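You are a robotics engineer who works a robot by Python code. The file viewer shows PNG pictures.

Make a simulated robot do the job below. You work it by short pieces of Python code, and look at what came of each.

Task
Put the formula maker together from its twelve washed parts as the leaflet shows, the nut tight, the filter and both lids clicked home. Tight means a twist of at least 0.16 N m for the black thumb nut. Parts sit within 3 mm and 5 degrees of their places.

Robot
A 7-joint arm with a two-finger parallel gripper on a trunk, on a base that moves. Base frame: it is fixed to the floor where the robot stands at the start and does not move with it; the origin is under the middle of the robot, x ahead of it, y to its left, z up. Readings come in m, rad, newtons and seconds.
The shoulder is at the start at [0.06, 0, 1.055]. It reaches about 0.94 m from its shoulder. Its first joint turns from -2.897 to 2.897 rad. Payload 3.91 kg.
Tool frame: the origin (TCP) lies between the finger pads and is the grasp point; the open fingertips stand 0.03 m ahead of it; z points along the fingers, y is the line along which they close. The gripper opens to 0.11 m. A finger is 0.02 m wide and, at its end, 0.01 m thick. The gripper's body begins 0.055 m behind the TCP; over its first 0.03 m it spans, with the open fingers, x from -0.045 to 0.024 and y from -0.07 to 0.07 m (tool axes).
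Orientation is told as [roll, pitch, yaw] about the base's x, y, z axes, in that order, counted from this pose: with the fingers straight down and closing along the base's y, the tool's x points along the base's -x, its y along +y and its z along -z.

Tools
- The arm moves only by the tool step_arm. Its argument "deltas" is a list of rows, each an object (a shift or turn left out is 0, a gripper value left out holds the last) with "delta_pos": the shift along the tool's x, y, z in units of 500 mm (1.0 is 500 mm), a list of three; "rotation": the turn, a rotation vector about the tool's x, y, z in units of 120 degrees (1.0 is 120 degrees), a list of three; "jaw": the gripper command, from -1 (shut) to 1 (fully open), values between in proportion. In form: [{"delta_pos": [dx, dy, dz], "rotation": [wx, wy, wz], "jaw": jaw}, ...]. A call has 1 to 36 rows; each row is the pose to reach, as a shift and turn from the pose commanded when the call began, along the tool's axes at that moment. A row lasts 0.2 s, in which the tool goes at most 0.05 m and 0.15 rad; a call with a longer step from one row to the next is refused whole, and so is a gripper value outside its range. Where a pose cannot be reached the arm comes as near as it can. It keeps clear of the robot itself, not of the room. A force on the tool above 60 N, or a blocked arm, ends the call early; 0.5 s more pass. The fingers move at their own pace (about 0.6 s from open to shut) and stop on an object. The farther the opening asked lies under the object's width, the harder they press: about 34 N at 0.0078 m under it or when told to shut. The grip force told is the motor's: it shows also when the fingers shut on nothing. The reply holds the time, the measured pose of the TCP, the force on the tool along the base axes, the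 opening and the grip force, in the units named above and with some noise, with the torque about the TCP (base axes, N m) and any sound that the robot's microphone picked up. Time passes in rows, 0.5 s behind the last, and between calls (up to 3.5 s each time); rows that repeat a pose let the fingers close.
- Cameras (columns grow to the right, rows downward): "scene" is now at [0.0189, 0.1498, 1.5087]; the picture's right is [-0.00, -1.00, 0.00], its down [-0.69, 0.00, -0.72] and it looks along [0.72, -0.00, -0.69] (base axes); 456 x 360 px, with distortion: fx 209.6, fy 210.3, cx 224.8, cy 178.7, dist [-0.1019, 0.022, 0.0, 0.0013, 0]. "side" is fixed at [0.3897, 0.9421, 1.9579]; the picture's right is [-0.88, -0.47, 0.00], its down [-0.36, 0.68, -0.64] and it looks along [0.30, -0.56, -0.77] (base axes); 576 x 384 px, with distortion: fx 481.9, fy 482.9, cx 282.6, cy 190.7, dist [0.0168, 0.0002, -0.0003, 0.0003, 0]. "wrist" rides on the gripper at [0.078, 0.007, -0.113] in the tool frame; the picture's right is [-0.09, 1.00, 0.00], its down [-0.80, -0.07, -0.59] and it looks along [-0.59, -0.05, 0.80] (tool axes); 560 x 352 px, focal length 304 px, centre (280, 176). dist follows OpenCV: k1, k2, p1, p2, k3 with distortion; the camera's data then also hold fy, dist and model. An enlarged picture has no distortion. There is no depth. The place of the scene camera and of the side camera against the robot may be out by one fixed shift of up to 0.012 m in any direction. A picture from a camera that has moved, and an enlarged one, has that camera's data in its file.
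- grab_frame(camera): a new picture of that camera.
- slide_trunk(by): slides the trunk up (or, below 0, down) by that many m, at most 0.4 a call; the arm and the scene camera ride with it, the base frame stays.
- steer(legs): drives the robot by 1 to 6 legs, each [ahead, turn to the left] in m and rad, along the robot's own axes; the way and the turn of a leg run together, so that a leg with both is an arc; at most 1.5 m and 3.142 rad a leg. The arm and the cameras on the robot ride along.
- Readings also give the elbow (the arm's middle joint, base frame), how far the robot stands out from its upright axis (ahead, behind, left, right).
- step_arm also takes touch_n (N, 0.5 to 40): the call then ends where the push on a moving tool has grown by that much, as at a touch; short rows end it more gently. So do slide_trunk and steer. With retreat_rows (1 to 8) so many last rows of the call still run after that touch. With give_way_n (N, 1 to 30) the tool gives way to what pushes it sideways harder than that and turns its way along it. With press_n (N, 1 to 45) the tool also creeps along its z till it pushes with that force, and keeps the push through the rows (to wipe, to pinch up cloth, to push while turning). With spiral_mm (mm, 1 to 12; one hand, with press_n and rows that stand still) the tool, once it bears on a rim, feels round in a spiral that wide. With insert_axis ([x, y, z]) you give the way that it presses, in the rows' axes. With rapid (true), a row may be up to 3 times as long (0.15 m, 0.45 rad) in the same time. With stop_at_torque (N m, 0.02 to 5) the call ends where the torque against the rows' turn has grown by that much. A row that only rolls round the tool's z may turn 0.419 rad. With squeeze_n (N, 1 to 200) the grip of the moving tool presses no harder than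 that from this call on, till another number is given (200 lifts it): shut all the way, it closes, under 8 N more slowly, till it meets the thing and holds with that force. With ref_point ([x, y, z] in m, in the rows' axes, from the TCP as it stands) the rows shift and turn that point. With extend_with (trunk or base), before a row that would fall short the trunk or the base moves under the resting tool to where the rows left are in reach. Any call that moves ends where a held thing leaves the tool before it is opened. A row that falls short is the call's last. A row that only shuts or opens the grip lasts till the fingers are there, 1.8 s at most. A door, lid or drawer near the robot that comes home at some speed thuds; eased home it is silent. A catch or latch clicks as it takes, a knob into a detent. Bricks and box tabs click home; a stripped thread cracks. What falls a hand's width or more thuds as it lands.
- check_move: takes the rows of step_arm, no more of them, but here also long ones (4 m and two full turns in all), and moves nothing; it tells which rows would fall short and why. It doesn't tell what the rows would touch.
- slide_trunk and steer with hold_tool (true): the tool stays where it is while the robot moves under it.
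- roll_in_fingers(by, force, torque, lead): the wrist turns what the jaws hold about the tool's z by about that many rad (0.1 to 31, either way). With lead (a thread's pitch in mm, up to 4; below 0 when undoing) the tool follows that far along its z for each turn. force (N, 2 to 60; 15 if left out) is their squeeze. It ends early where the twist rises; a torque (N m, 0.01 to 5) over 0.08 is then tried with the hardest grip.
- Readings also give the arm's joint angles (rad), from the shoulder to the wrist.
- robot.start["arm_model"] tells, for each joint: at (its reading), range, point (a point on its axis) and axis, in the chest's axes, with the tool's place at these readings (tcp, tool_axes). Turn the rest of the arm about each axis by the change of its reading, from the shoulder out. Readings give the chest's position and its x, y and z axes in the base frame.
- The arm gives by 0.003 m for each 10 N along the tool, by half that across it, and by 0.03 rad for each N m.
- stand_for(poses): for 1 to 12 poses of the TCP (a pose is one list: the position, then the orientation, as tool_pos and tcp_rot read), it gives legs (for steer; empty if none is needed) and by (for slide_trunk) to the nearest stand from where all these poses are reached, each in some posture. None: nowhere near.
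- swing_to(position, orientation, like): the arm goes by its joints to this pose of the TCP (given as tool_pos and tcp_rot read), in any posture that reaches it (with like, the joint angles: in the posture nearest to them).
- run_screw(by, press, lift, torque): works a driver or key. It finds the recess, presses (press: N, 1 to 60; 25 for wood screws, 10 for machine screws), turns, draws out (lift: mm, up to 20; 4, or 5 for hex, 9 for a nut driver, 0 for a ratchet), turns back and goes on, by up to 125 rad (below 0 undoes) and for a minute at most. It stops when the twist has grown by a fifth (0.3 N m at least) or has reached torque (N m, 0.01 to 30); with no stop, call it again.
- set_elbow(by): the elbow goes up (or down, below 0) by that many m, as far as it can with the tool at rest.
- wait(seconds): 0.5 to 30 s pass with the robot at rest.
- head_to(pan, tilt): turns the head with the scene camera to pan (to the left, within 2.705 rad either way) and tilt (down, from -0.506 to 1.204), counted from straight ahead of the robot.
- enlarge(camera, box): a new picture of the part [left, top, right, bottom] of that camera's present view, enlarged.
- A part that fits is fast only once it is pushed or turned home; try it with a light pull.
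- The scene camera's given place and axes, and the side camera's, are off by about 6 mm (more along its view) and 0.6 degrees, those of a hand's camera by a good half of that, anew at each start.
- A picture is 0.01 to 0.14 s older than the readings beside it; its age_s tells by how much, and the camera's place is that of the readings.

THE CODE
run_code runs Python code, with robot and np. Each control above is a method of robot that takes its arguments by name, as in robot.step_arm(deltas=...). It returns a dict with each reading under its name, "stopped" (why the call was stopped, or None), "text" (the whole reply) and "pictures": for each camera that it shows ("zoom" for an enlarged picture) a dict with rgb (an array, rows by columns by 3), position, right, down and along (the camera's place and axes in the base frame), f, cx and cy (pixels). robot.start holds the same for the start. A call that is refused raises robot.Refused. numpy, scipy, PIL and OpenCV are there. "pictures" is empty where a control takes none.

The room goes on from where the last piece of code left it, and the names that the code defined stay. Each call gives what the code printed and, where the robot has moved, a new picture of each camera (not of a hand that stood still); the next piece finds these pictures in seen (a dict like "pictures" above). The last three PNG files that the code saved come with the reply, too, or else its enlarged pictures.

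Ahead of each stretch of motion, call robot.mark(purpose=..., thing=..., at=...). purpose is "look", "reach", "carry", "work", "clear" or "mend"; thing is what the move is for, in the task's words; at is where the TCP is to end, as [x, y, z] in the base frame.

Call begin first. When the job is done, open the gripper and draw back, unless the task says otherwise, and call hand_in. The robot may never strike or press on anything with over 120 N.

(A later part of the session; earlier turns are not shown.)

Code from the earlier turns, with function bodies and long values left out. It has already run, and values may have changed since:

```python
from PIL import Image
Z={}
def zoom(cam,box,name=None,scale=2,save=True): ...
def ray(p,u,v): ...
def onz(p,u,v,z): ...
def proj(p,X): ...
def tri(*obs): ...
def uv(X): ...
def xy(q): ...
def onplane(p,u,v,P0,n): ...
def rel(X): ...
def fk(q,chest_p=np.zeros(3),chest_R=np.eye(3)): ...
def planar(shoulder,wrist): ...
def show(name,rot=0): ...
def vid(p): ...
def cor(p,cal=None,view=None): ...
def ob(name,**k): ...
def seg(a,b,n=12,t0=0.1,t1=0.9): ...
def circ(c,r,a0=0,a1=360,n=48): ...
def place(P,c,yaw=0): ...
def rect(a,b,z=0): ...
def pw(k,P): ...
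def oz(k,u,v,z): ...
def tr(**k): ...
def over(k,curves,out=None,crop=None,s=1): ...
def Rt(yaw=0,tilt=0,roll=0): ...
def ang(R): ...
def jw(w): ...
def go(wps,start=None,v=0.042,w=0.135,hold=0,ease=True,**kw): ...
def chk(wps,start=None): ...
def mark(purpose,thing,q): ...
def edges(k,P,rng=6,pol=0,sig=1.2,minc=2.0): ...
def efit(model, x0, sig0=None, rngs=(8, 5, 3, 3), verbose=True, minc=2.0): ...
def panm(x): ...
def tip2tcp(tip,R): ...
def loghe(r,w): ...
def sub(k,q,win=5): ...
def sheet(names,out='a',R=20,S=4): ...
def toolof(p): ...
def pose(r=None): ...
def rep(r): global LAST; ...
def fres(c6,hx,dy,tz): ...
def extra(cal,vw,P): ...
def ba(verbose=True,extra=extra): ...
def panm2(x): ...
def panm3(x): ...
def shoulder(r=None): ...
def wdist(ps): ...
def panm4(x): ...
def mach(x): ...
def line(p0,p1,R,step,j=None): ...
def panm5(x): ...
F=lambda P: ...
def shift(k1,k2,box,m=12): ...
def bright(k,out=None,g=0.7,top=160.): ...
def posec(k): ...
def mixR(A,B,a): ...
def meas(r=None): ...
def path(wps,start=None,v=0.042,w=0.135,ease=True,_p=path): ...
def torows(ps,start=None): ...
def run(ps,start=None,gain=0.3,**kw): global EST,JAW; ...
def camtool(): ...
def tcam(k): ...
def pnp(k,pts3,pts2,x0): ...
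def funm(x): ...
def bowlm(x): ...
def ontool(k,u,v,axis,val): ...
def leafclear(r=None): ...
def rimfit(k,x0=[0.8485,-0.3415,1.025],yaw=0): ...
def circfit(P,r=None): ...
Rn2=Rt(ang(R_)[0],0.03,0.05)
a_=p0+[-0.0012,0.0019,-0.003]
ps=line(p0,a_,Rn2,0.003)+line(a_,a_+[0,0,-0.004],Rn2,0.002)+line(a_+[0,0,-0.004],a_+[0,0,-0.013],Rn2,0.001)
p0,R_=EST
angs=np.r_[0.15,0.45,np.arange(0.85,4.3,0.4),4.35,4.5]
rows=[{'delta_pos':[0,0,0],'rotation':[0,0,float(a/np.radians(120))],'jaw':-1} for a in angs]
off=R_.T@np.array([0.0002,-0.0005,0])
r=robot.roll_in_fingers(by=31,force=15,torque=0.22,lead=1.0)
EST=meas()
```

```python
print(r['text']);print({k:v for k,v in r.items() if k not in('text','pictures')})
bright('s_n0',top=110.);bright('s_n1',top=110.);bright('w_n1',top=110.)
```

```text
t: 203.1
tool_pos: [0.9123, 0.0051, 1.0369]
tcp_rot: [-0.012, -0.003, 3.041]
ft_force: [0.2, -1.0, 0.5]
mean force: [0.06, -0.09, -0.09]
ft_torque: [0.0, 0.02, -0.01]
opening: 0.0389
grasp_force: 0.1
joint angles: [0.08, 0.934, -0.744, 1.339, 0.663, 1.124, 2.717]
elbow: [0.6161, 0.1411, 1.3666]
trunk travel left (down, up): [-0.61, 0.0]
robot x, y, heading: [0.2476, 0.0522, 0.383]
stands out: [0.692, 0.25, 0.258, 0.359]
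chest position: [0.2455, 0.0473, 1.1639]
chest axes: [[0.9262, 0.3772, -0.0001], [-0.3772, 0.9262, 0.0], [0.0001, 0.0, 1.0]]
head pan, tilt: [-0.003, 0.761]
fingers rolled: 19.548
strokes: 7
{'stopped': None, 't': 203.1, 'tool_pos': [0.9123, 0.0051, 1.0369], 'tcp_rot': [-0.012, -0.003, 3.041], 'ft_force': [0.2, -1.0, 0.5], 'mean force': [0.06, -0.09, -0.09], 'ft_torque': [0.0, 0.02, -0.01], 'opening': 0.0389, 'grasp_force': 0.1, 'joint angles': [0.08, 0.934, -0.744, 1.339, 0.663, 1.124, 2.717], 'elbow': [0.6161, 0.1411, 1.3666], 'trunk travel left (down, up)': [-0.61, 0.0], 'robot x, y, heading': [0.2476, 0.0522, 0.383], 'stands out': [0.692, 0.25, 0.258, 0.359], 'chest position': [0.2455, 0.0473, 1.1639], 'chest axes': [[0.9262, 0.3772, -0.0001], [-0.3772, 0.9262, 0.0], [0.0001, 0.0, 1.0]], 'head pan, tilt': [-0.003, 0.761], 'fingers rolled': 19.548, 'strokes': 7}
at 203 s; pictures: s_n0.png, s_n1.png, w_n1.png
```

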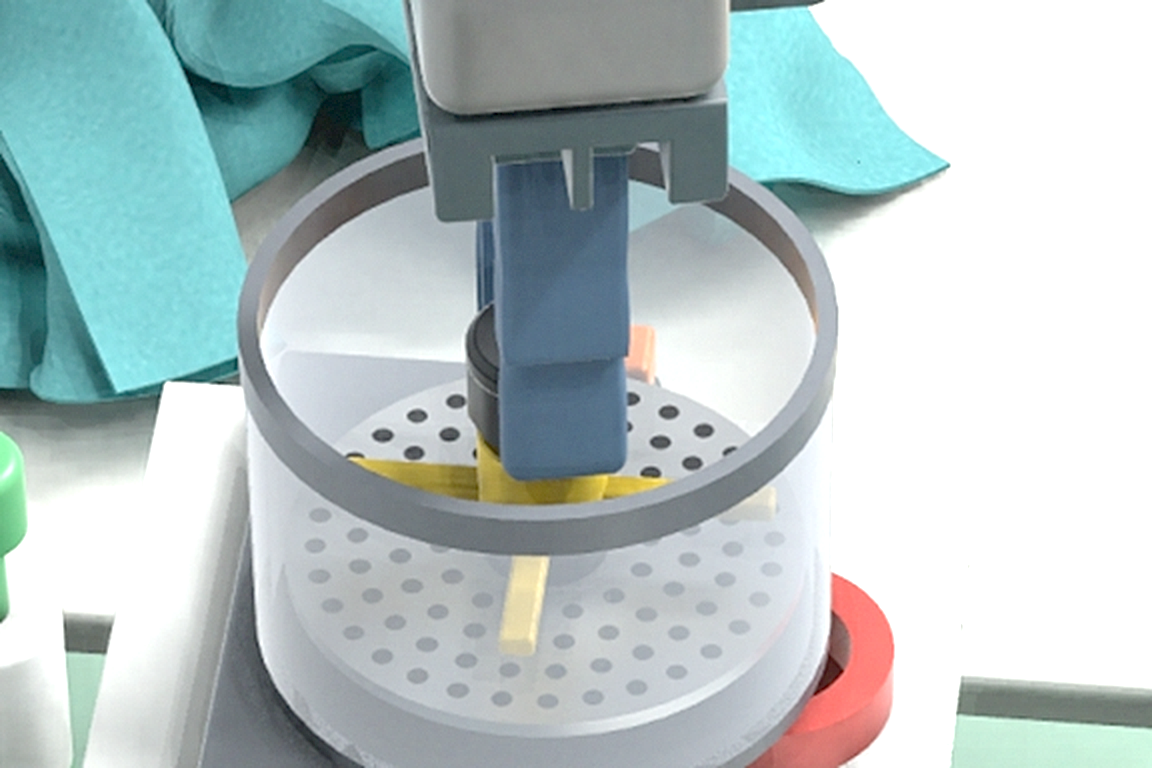

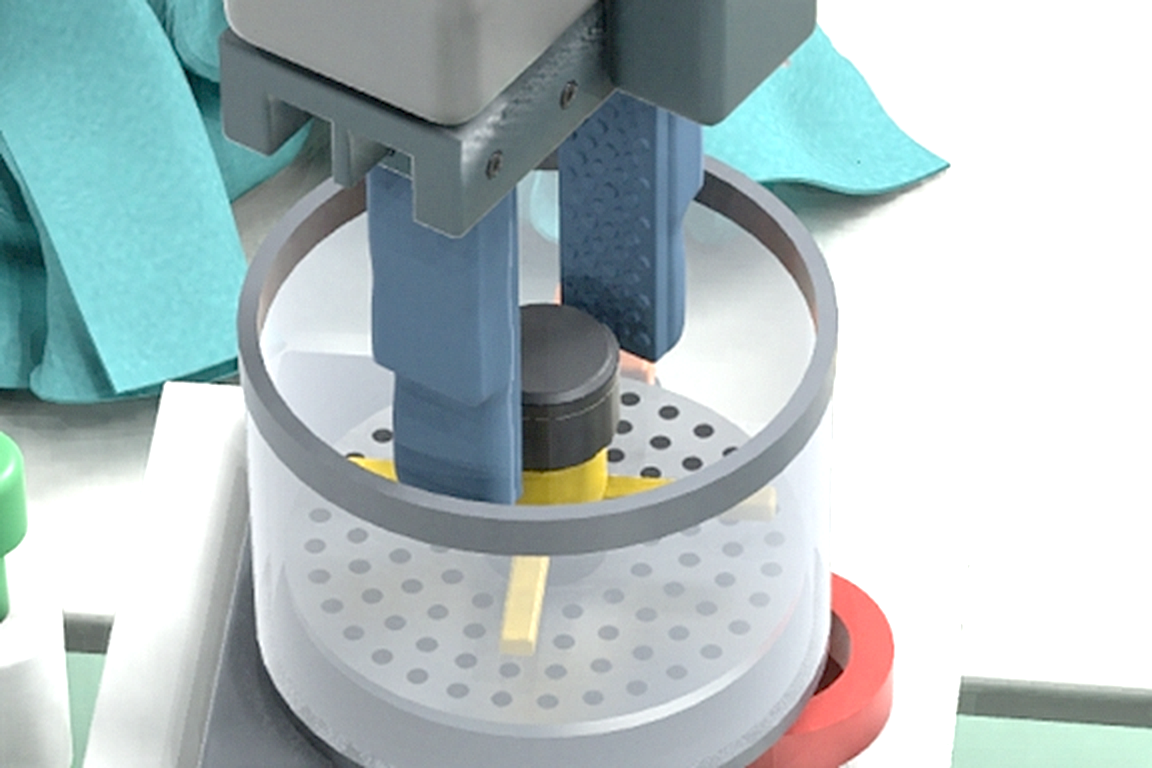

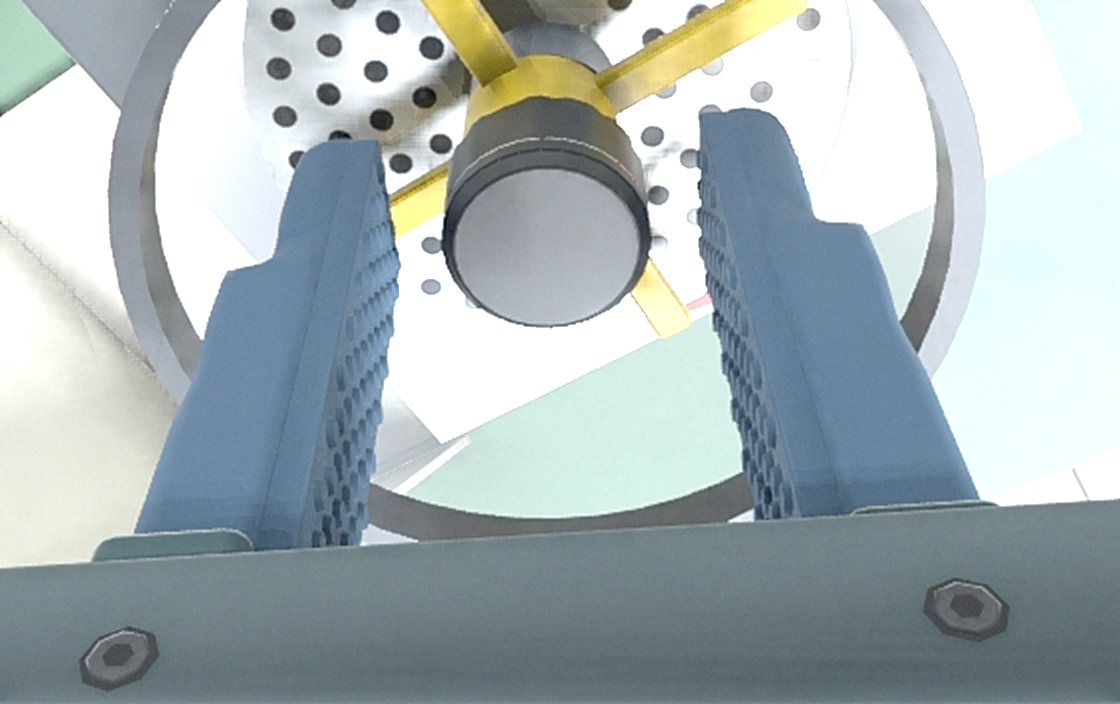

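```python
print(tr(s_n1=(548,350),w_n1=(546,246)))
print([k for k in Z.keys()][-30:])
```

```text
(array([ 0.8461, -0.3418,  1.0175]), [0.0006, 0.0006])
['d12', 'w52', 'w53', 'dS', 'w54', 'w55', 'w56', 'w57', 'w58', 'w59', 'd13', 'w60', 'w61', 'w62', 'w63', 'd14', 'w63e', 'w64', 'w65', 'd15', 'w65b', 'd15b', 'w66', 'w67', 'd16', 'w68', 'd17', 's_n0', 's_n1', 'w_n1']
at 203 s; pictures: none, as the robot has not moved
```

```python
mark('work','black thumb nut',(0.8463,-0.3415,1.035))
r=robot.roll_in_fingers(by=20,force=15,torque=0.22,lead=1.0)
rep(r);EST=meas()
zoom('side',[250,90,300,135],'s_n2');bright('s_n2',top=110.)
zoom('wrist',[180,90,400,260],'w_n2');bright('w_n2',top=110.)
```

```text
t 223.2 uv [ 0.8465 -0.3403  1.0353] (read [ 0.8445 -0.3405  1.0347] ) yaw/tilt/roll [-34.     0.06   0.49] F [ 0.4  0.9 -0.4] T [ 0.03 -0.01 -0.01] open 0.0393 0.1
  q [0.447, 0.806, -0.086, 1.347, 0.084, 0.99, 0.042] elb [ 0.5761 -0.1839  1.4019] trunk [-0.61, 0.0] STOP: the twist at the wrist rose to the torque asked for
  > mean force: [0.02, 0.01, 0.08]
  > fingers rolled: 0.716
  > strokes: 2
  > stopped: the twist at the wrist rose to the torque asked for
at 223 s; pictures: scene, wrist, side, s_n2.png, w_n2.png
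```

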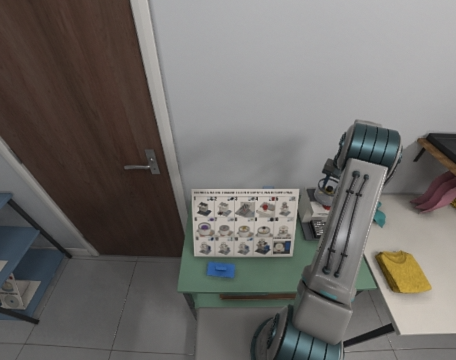

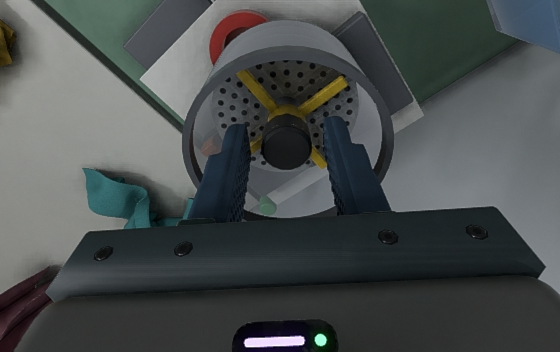

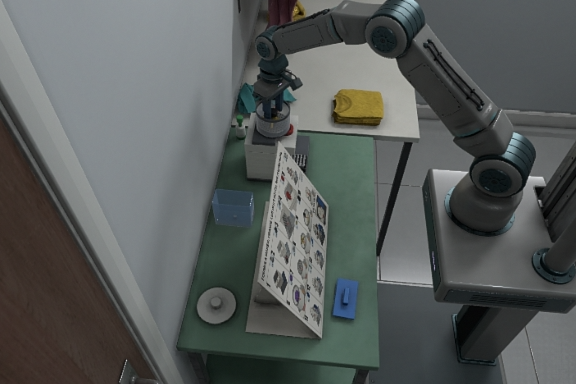

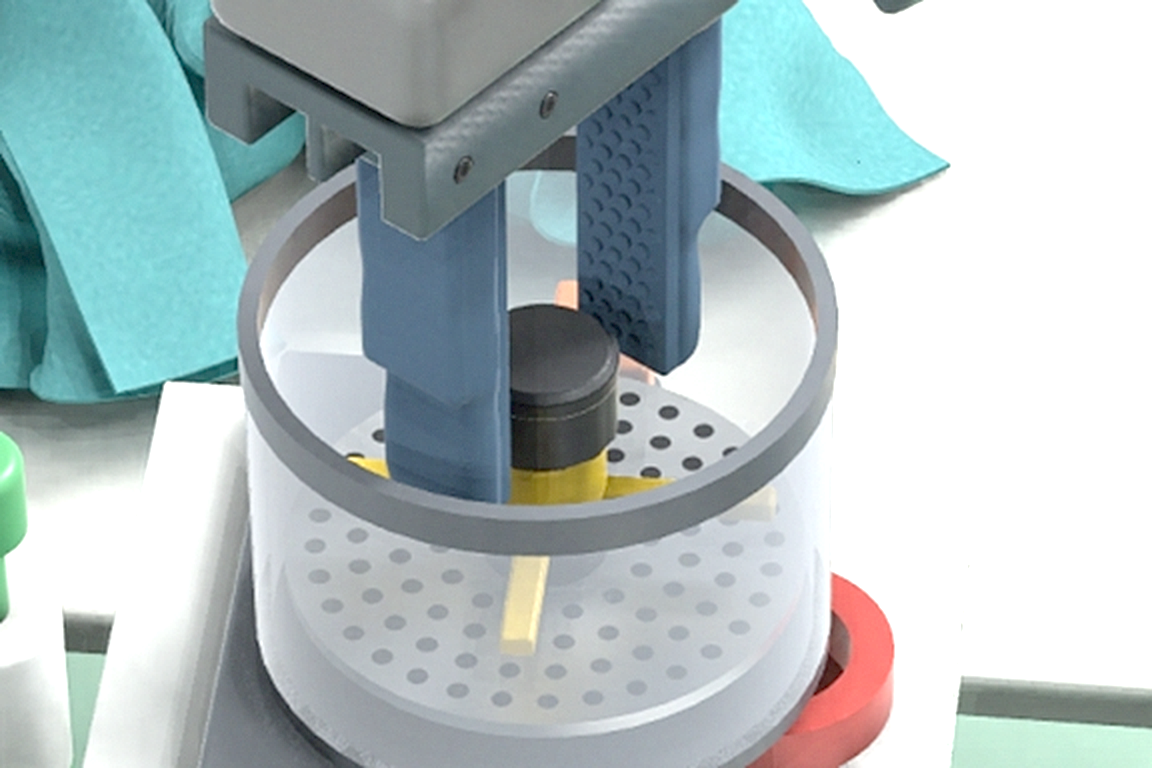

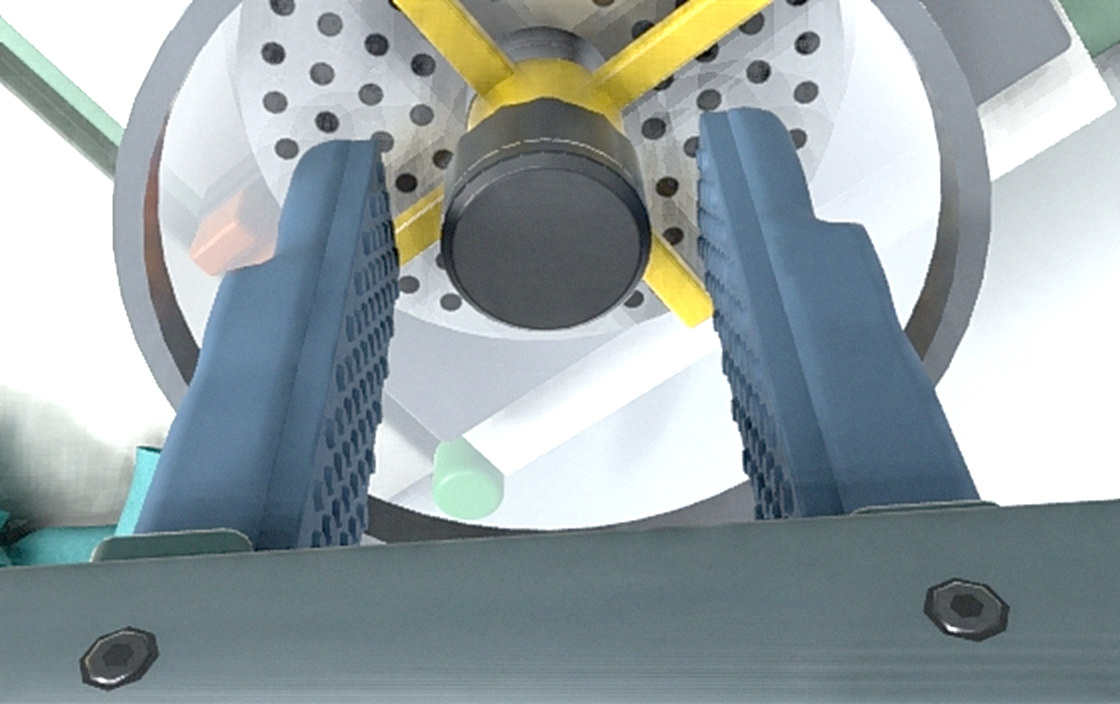

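```python
JAW=jw(0.039)
zoom('side',[180,275,255,335],'s_l1');bright('s_l1',top=130.)
zoom('scene',[188,218,302,260],'c_l1')
Image.fromarray(Z['w57']['rgb']).save('w57.png')
```

```text
at 223 s; pictures: s_l1.png, c_l1.png, w57.png
```

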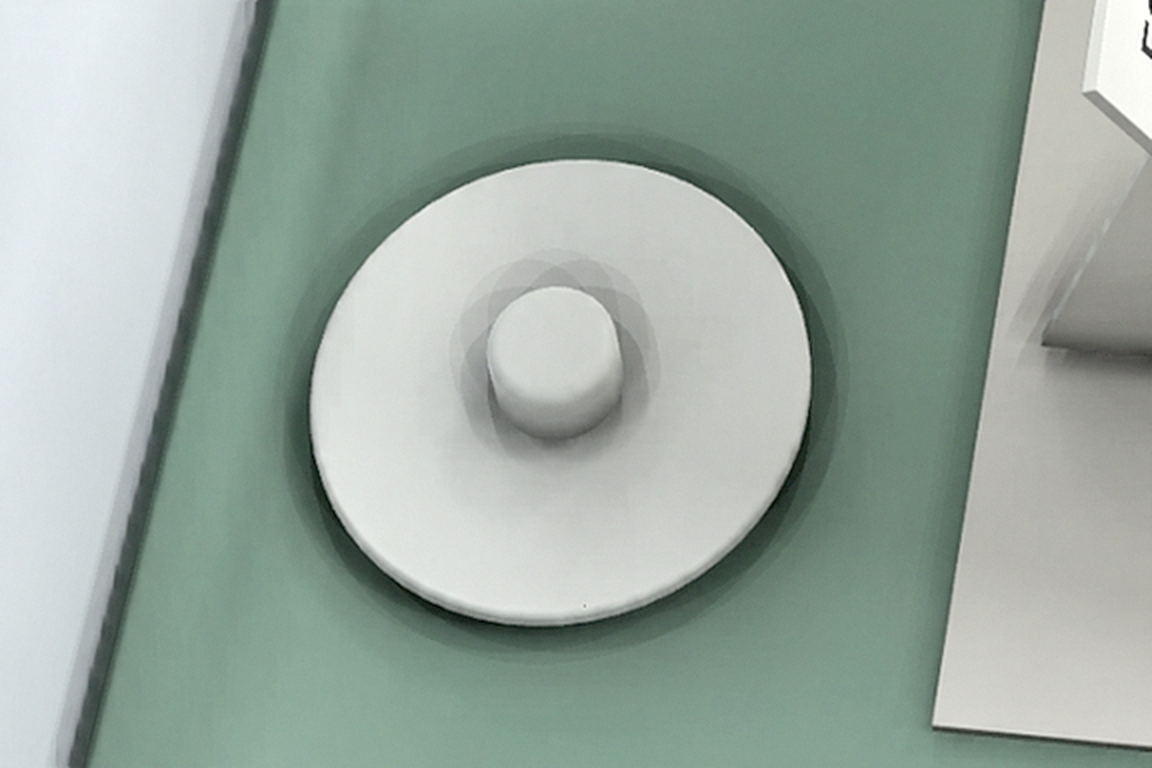

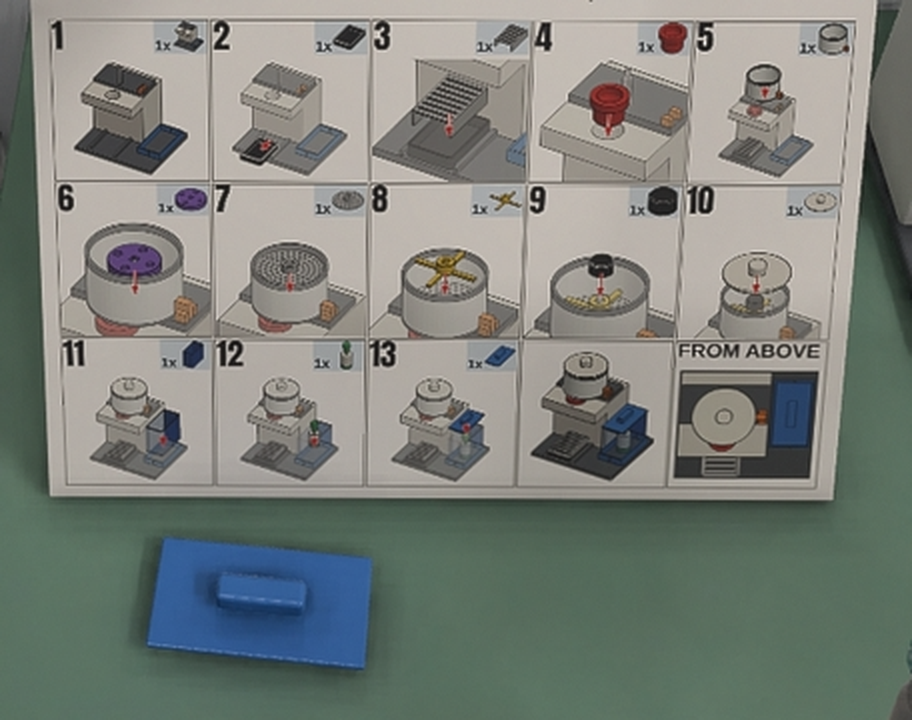

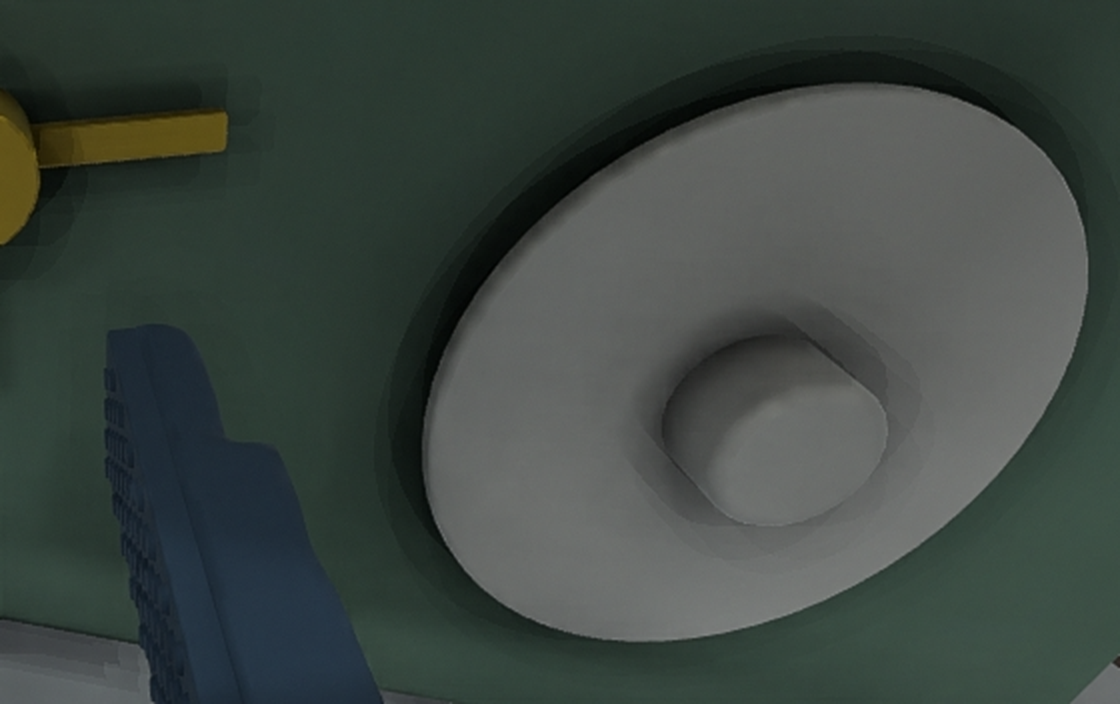

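```python
def cam_uv(k): return uv(cor(k)['position'])
def azim(k,c): 
    d=cam_uv(k)-np.asarray(c);return np.degrees(np.arctan2(d[1],d[0]))
def lidm(x,ks=('s_l1','w57')):
    out=[]
    for k in ks:
        a=azim(k,[x[0],x[1],0])
        out.append((k,circ([x[0],x[1],x[2]],x[3],a+100,a+260,50)))   # far top edge
        out.append((k,circ([x[0],x[1],x[2]-x[6]],x[3],a-75,a+75,50)))   # near bottom edge
        out.append((k,circ([x[0],x[1],x[4]],x[5],a+110,a+250,24)))   # knob far top edge
    return out
x=efit(lidm,[0.944,0.166,0.785,0.05,0.801,0.0125,0.002],rngs=(20,12,8,5,3))
over('s_l1',[m[1] for m in lidm(x)[:3]]+[circ([x[0],x[1],x[2]],x[5])]);over('w57',[m[1] for m in lidm(x)[3:]]+[circ([x[0],x[1],x[2]],x[5])],out='w57o')
LID=x
```

```text
fit [0.9442 0.1652 0.7875 0.0504 0.8047 0.0125 0.0044] n 253 med 0.47 [('s_l1', 50, 0.5), ('s_l1', 50, 0.5), ('s_l1', 24, 0.0), ('w57', 50, -0.2), ('w57', 48, -0.5), ('w57', 24, 0.0)]
at 223 s; pictures: s_l1.png, w57o.png
```

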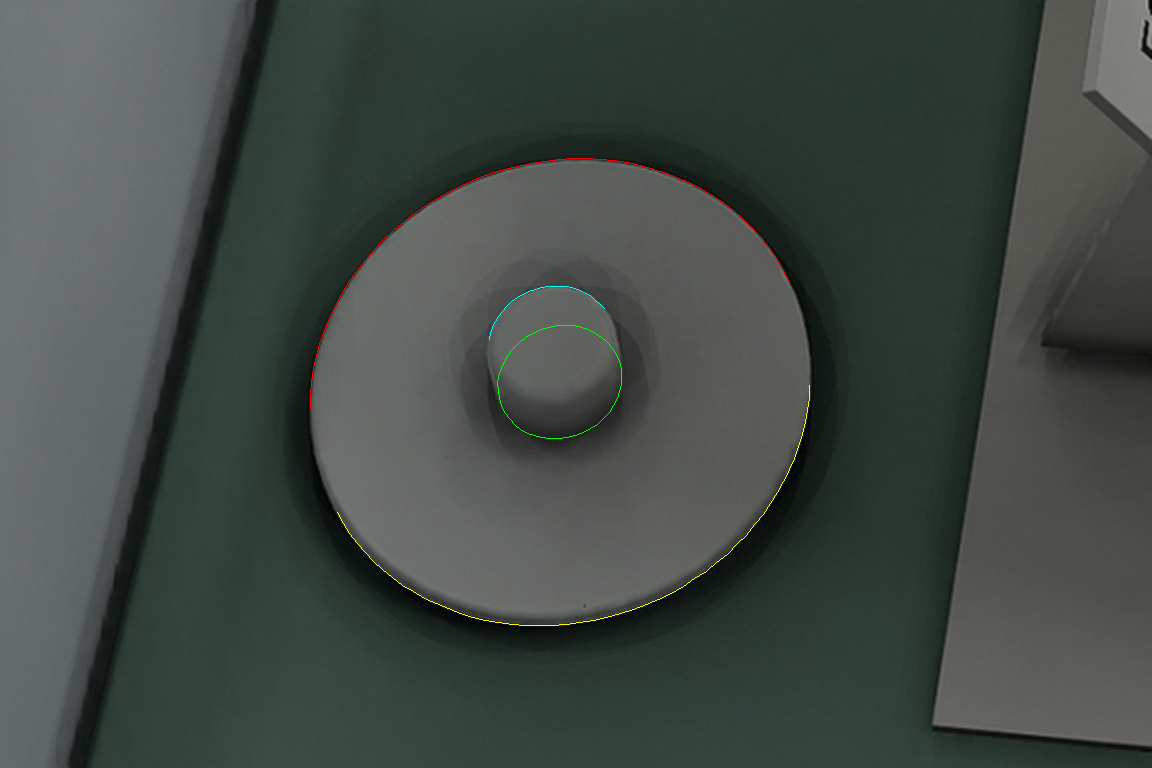

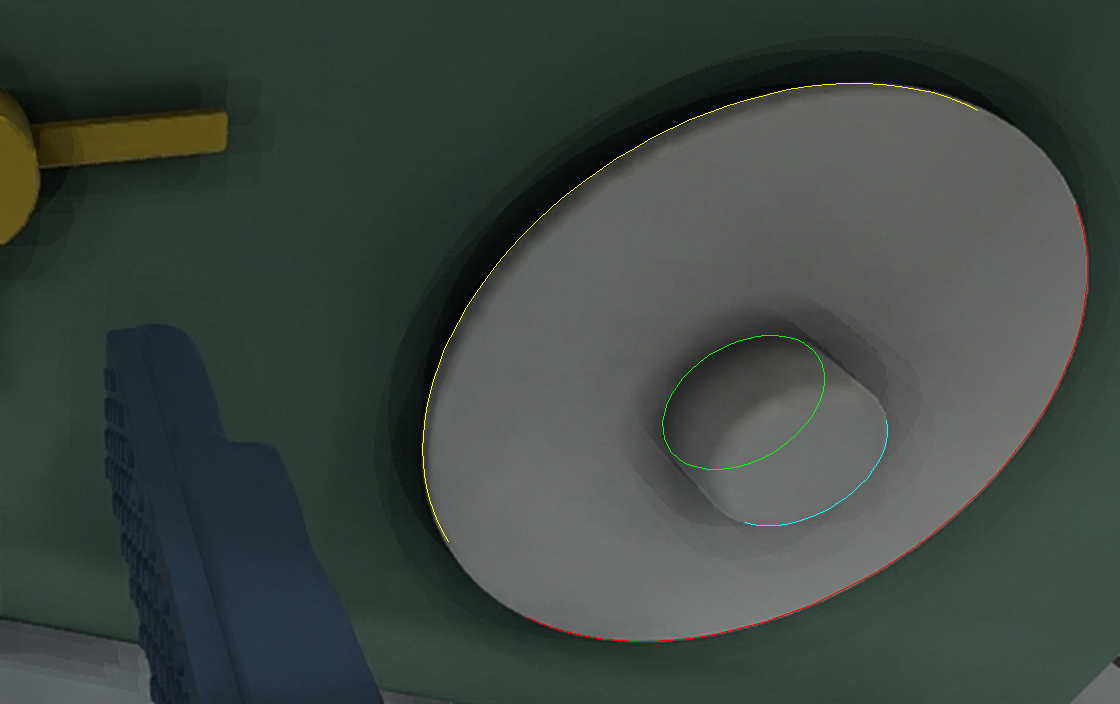

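```python
p0,Rn=EST
mark('clear','black thumb nut',(p0[0],p0[1],1.075))
wps=[((p0[0],p0[1],1.058),Rn,0.039),((p0[0]+0.003,p0[1]+0.004,1.078),Rt(-32),0.040),((0.90,-0.27,1.09),Rt(-22),0.044),((0.945,-0.10,1.055),Rt(-8),0.044),((0.945,0.08,0.955),Rt(0),0.044),((0.9443,0.160,0.885),Rt(0),0.044),((0.9443,0.1652,0.853),Rt(0),0.044)]
ps=path(wps);print(len(ps),wdist(ps).max());print(robot.check_move(deltas=torows(ps))['text'])
mark('reach','round lid',(0.9443,0.1652,0.853))
r=run(ps);print(leafclear())
zoom('wrist',[140,30,440,240],'w70');zoom('side',[170,245,270,335],'d20')
```

```text
18 0.682
every row is in reach
t 227.3 uv [0.9463 0.1643 0.854 ] (read [0.9465 0.1627 0.8523] ) yaw/tilt/roll [-0.35 -0.13 -0.29] F [-0.7 -0.3  1.4] T [ 0.    0.01 -0.01] open 0.044 0.0
  q [-0.309, 1.269, 0.031, 0.956, -0.04, 0.922, 0.349] elb [0.662  0.0679 1.244 ] trunk [-0.61, 0.0]  
  > joints allow a turn about the tool's z of: [2.967, -3.665]
  meas-cmd [ 2.1 -1.7  0.1] [-0.36 -0.16 -0.27]
0.091
at 227 s; pictures: scene, wrist, side, w70.png, d20.png
```

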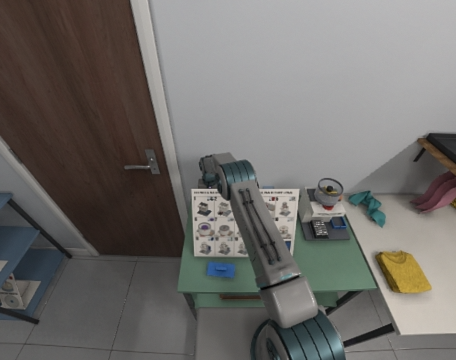

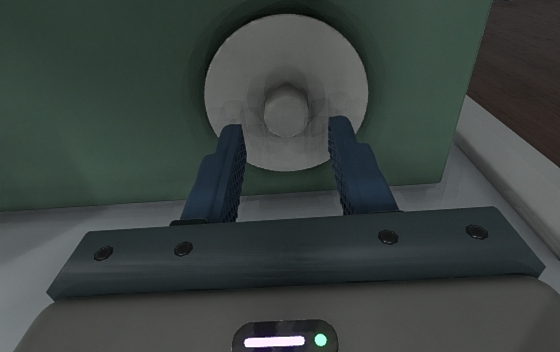

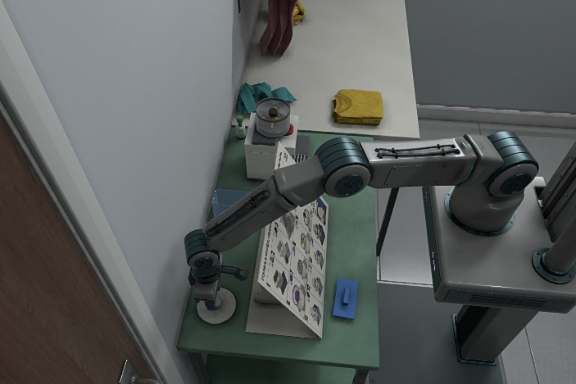

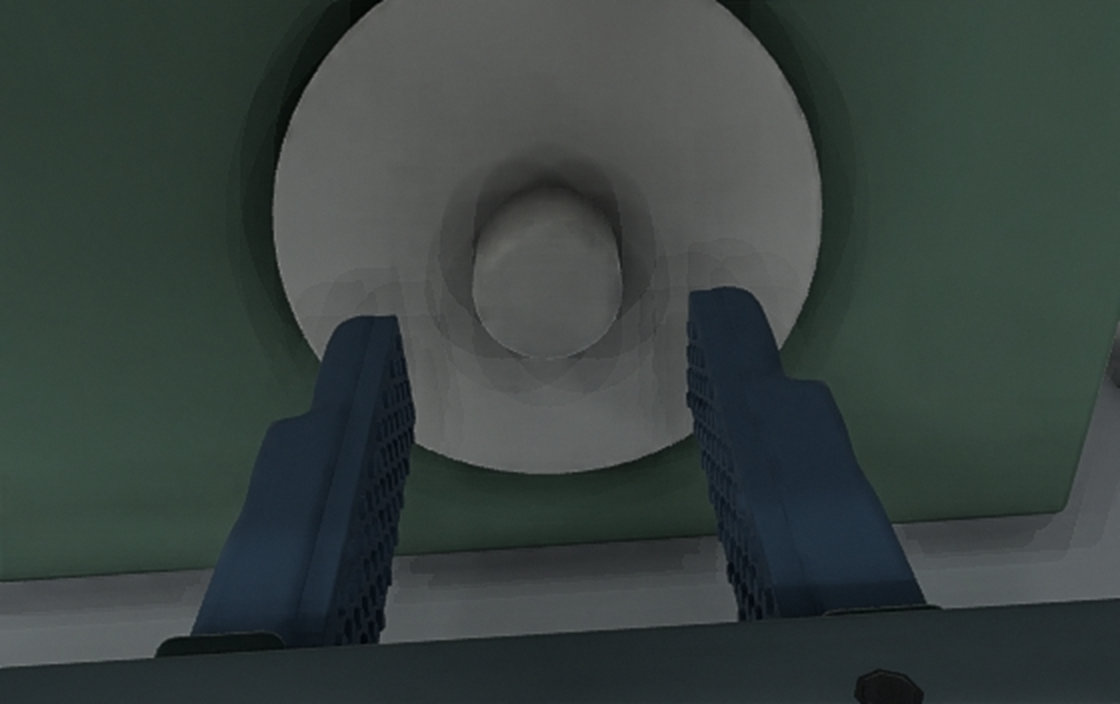

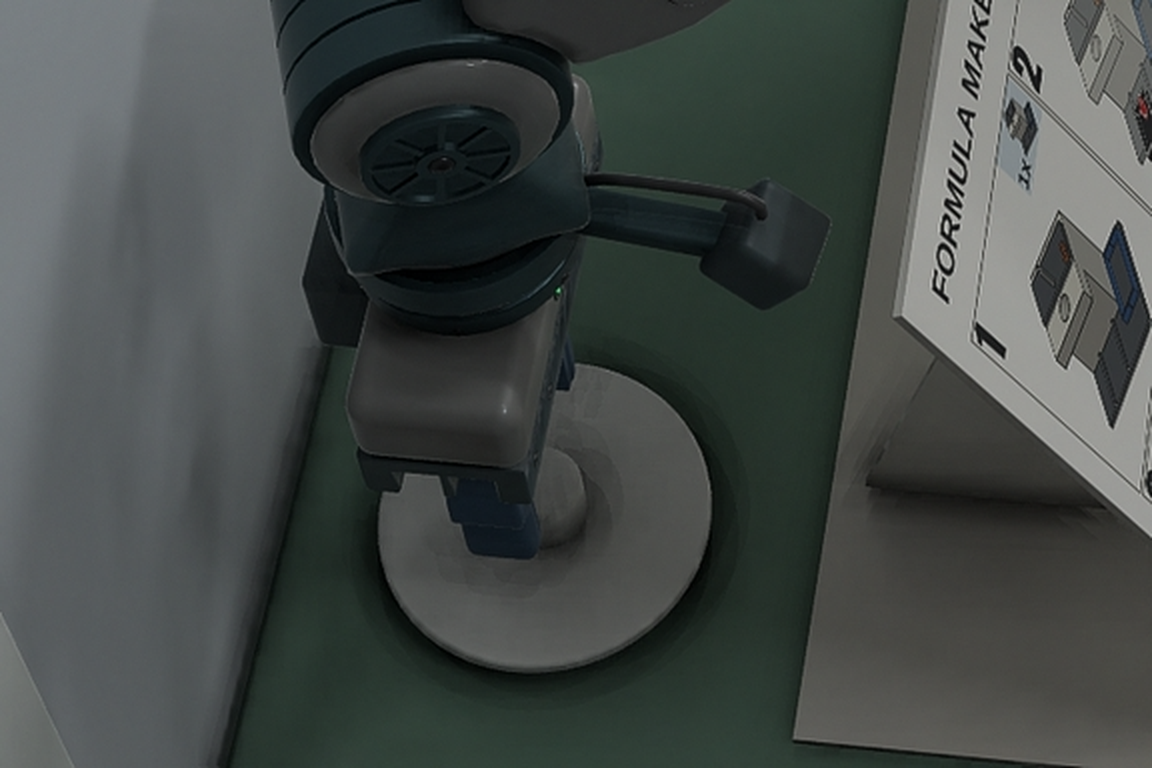

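```python
zoom('wrist',[170,0,410,190],'w70b',save=False)
def lidw(k):
    def m(x):
        a=azim(k,[x[0],x[1],0]);c=np.array([x[0],x[1],x[2]])
        return [(k,circ(c,0.0504,a+155,a+205,20)),(k,circ(c,0.0504,a+75,a+105,12)),(k,circ(c,0.0504,a-105,a-75,12)),(k,circ(c-[0,0,0.0044],0.0504,a-50,a+50,40)),(k,circ(c+[0,0,0.0172],0.0125,a+110,a+250,24))]
    return m
x=efit(lidw('w70b'),[0.9442,0.1652,0.7875],rngs=(20,12,8,5,3))
over('w70b',[m[1] for m in lidw('w70b')(x)])
pt,Rtl=toolof(Z['w70b']);print(pt,ang(Rtl),'rel',x-pt, 'EST',EST[0])
zoom('side',[250,90,300,135],'s_n3');bright('s_n3',top=110.)
zoom('scene',[296,172,372,248],'c_m1');bright('c_m1',top=160.)
```

```text
fit [0.9443 0.1644 0.7882] n 111 med 0.49 [('w70b', 20, 0.4), ('w70b', 12, 0.3), ('w70b', 12, 0.4), ('w70b', 40, -0.2), ('w70b', 24, -0.8)]
[0.9463 0.1643 0.854 ] [-0.349  -0.1348 -0.2862] rel [-0.002   0.0001 -0.0658] EST [0.9449 0.1647 0.853 ]
at 227 s; pictures: w70b.png, s_n3.png, c_m1.png
```

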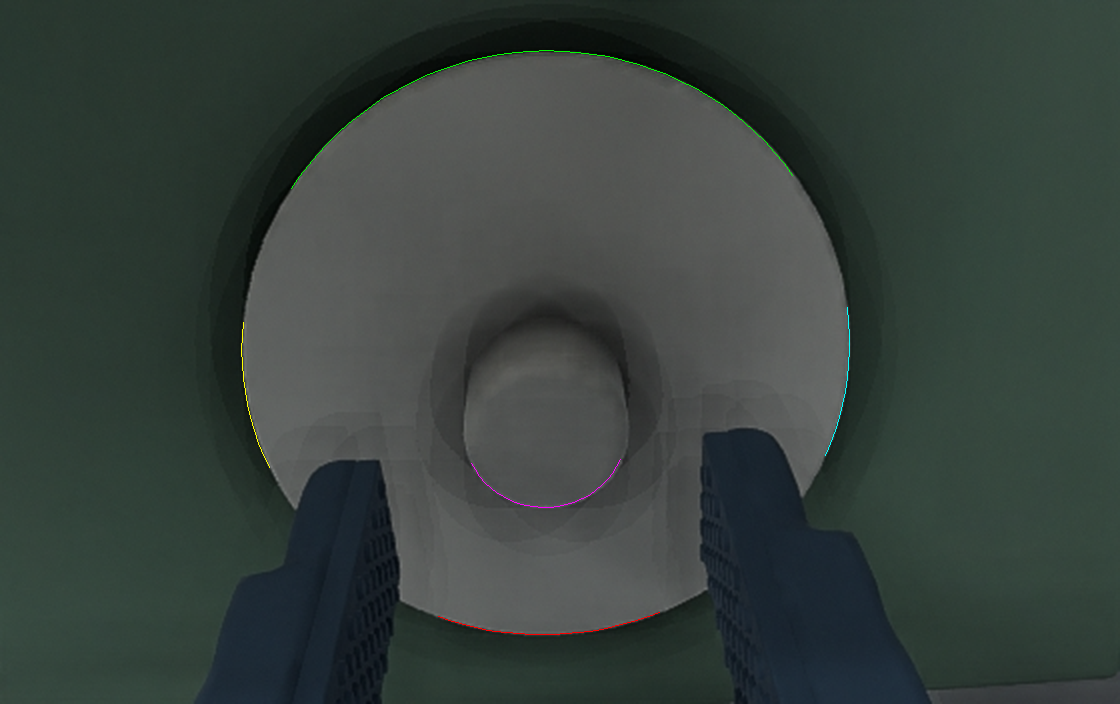

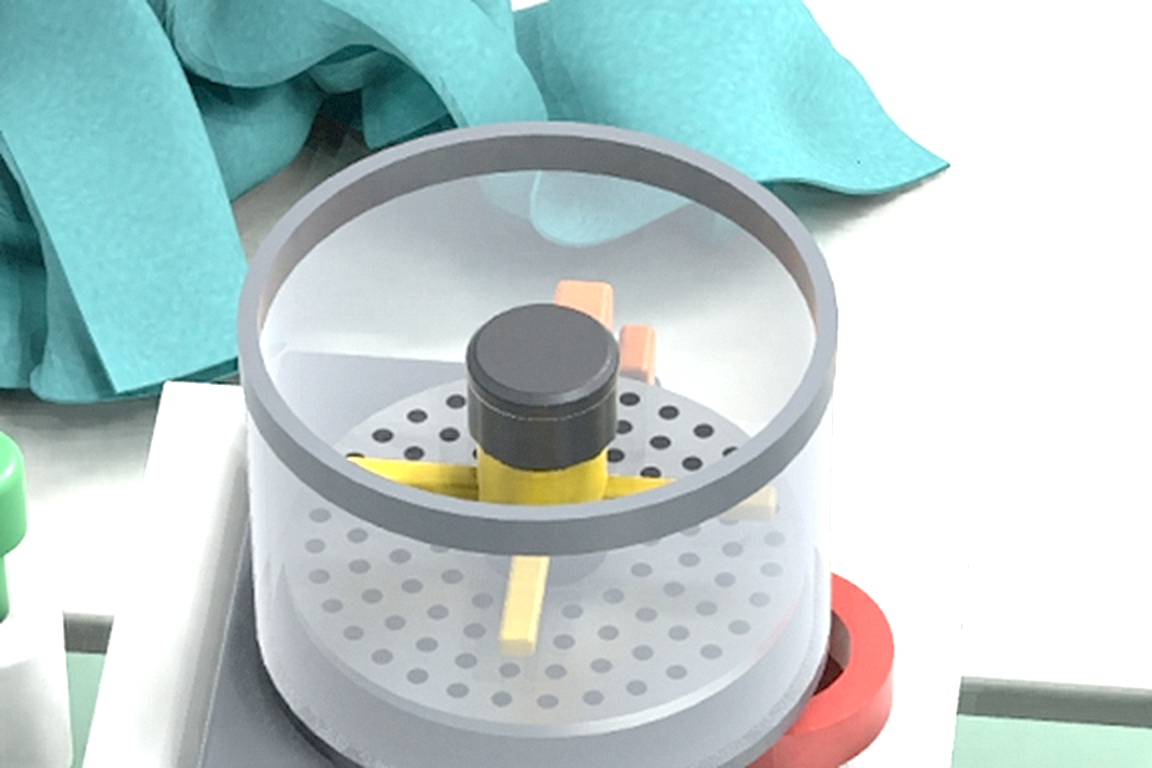

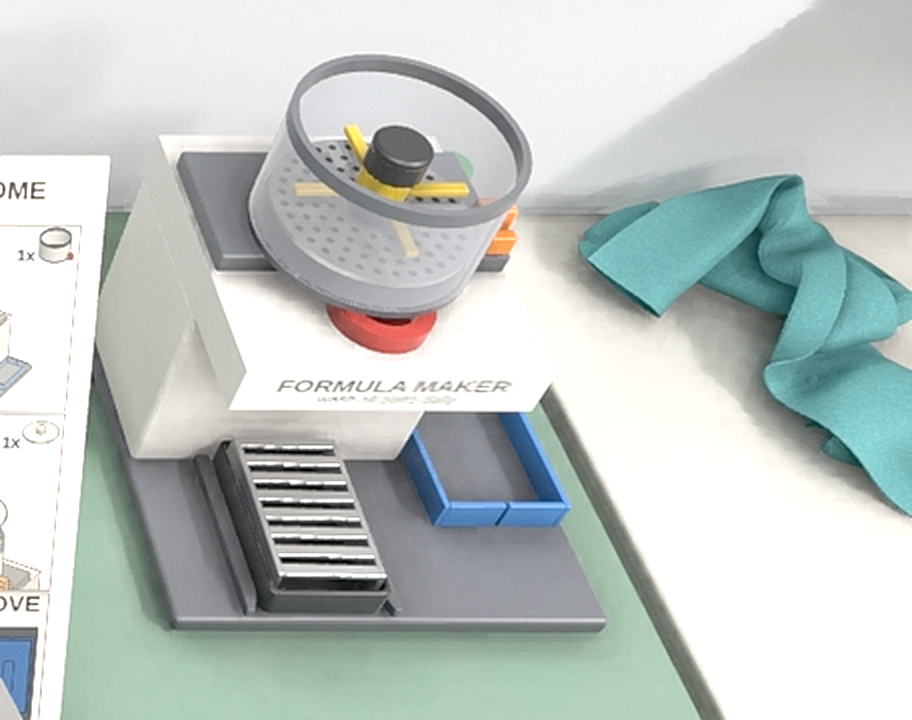

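```python
g=EST[0]+np.array([-0.002,0.0001,-0.0318]);R=Rt(0)
mark('reach','round lid',g)
ps=path([(g,R,0.040)],v=0.015);ps+=[ps[-1],(g,R,-1.0)]
r=run(ps,squeeze_n=30);print(leafclear())
zoom('wrist',[120,10,460,230],'w71')
```

```text
t 229.3 uv [0.9428 0.1647 0.8209] (read [0.9431 0.1633 0.8216] ) yaw/tilt/roll [ 0.01 -0.18  0.14] F [0.3 0.2 0.1] T [-0.07 -0.04 -0.03] open 0.0241 28.3
  q [-0.305, 1.326, 0.037, 0.934, -0.038, 0.883, 0.339] elb [0.6648 0.066  1.218 ] trunk [-0.61, 0.0]  
  > mean force: [0.03, -0.28, 0.36]
  > joints allow a turn about the tool's z of: [2.967, -3.665]
  meas-cmd [-0.  -0.8  0. ] [ 0.   -0.2   0.15]
0.068
at 229 s; pictures: scene, wrist, side, w71.png
```

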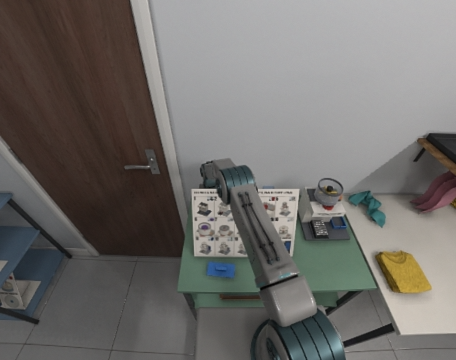

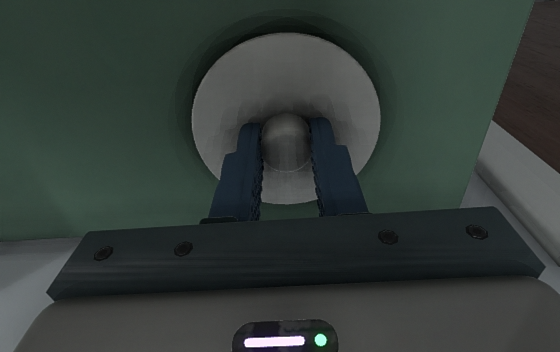

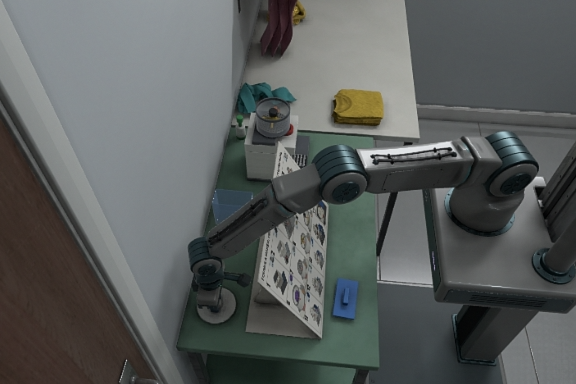

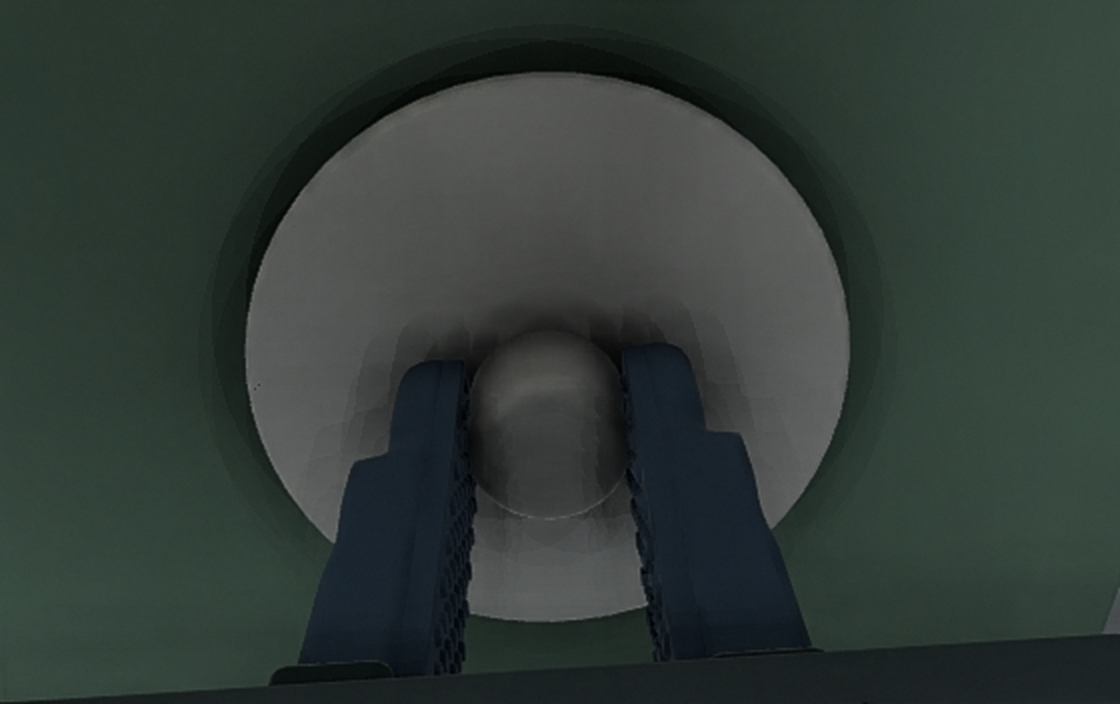

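```python
x=efit(lidw('w71'),[0.9428,0.1647,0.7882],rngs=(20,12,8,5,3))
pt,Rtl=toolof(Z['w71']);LREL=Rtl.T@(x-pt);print('lid in tool',LREL,x-pt)
p0=EST[0];R=Rt(0);tg=np.array([0.8483,-0.3413,1.082])-np.r_[(x-pt)[:2],0]
mark('carry','round lid',tg)
wps=[((p0[0],p0[1],0.85),R,0.0),((0.942,0.13,0.92),R,0.0),((0.94,0.03,1.0),R,0.0),((0.93,-0.12,1.08),R,0.0),((0.885,-0.27,1.105),R,0.0),((tg[0]+0.002,tg[1]+0.005,1.098),R,0.0),(tg,R,0.0)]
r=go(wps,hold=1)
zoom('wrist',[120,10,460,230],'w72');zoom('side',[245,80,305,130],'d21');bright('d21',top=130.)
```

```text
fit [0.9433 0.1645 0.7874] n 109 med 0.3 [('w71', 18, -0.0), ('w71', 12, -0.1), ('w71', 12, 0.0), ('w71', 40, 0.0), ('w71', 24, 0.7)]
lid in tool [-0.0007 -0.0002  0.0335] [ 0.0006 -0.0001 -0.0335]
rows 19
t 233.4 uv [ 0.8479 -0.3414  1.0809] (read [ 0.8486 -0.3415  1.0811] ) yaw/tilt/roll [ 0.11  0.16 -0.09] F [ 0.4 -0.7  0.4] T [ 0.01 -0.   -0.01] open 0.0241 29.0
  q [0.503, 0.754, 0.016, 1.302, -0.014, 1.084, -0.485] elb [ 0.5553 -0.1871  1.4172] trunk [-0.61, 0.0]  
  > joints allow a turn about the tool's z of: [4.014, -2.967]
  meas-cmd [ 0.5 -0.3 -1. ] [ 0.09  0.13 -0.08]
at 233 s; pictures: scene, wrist, side, w72.png, d21.png
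```

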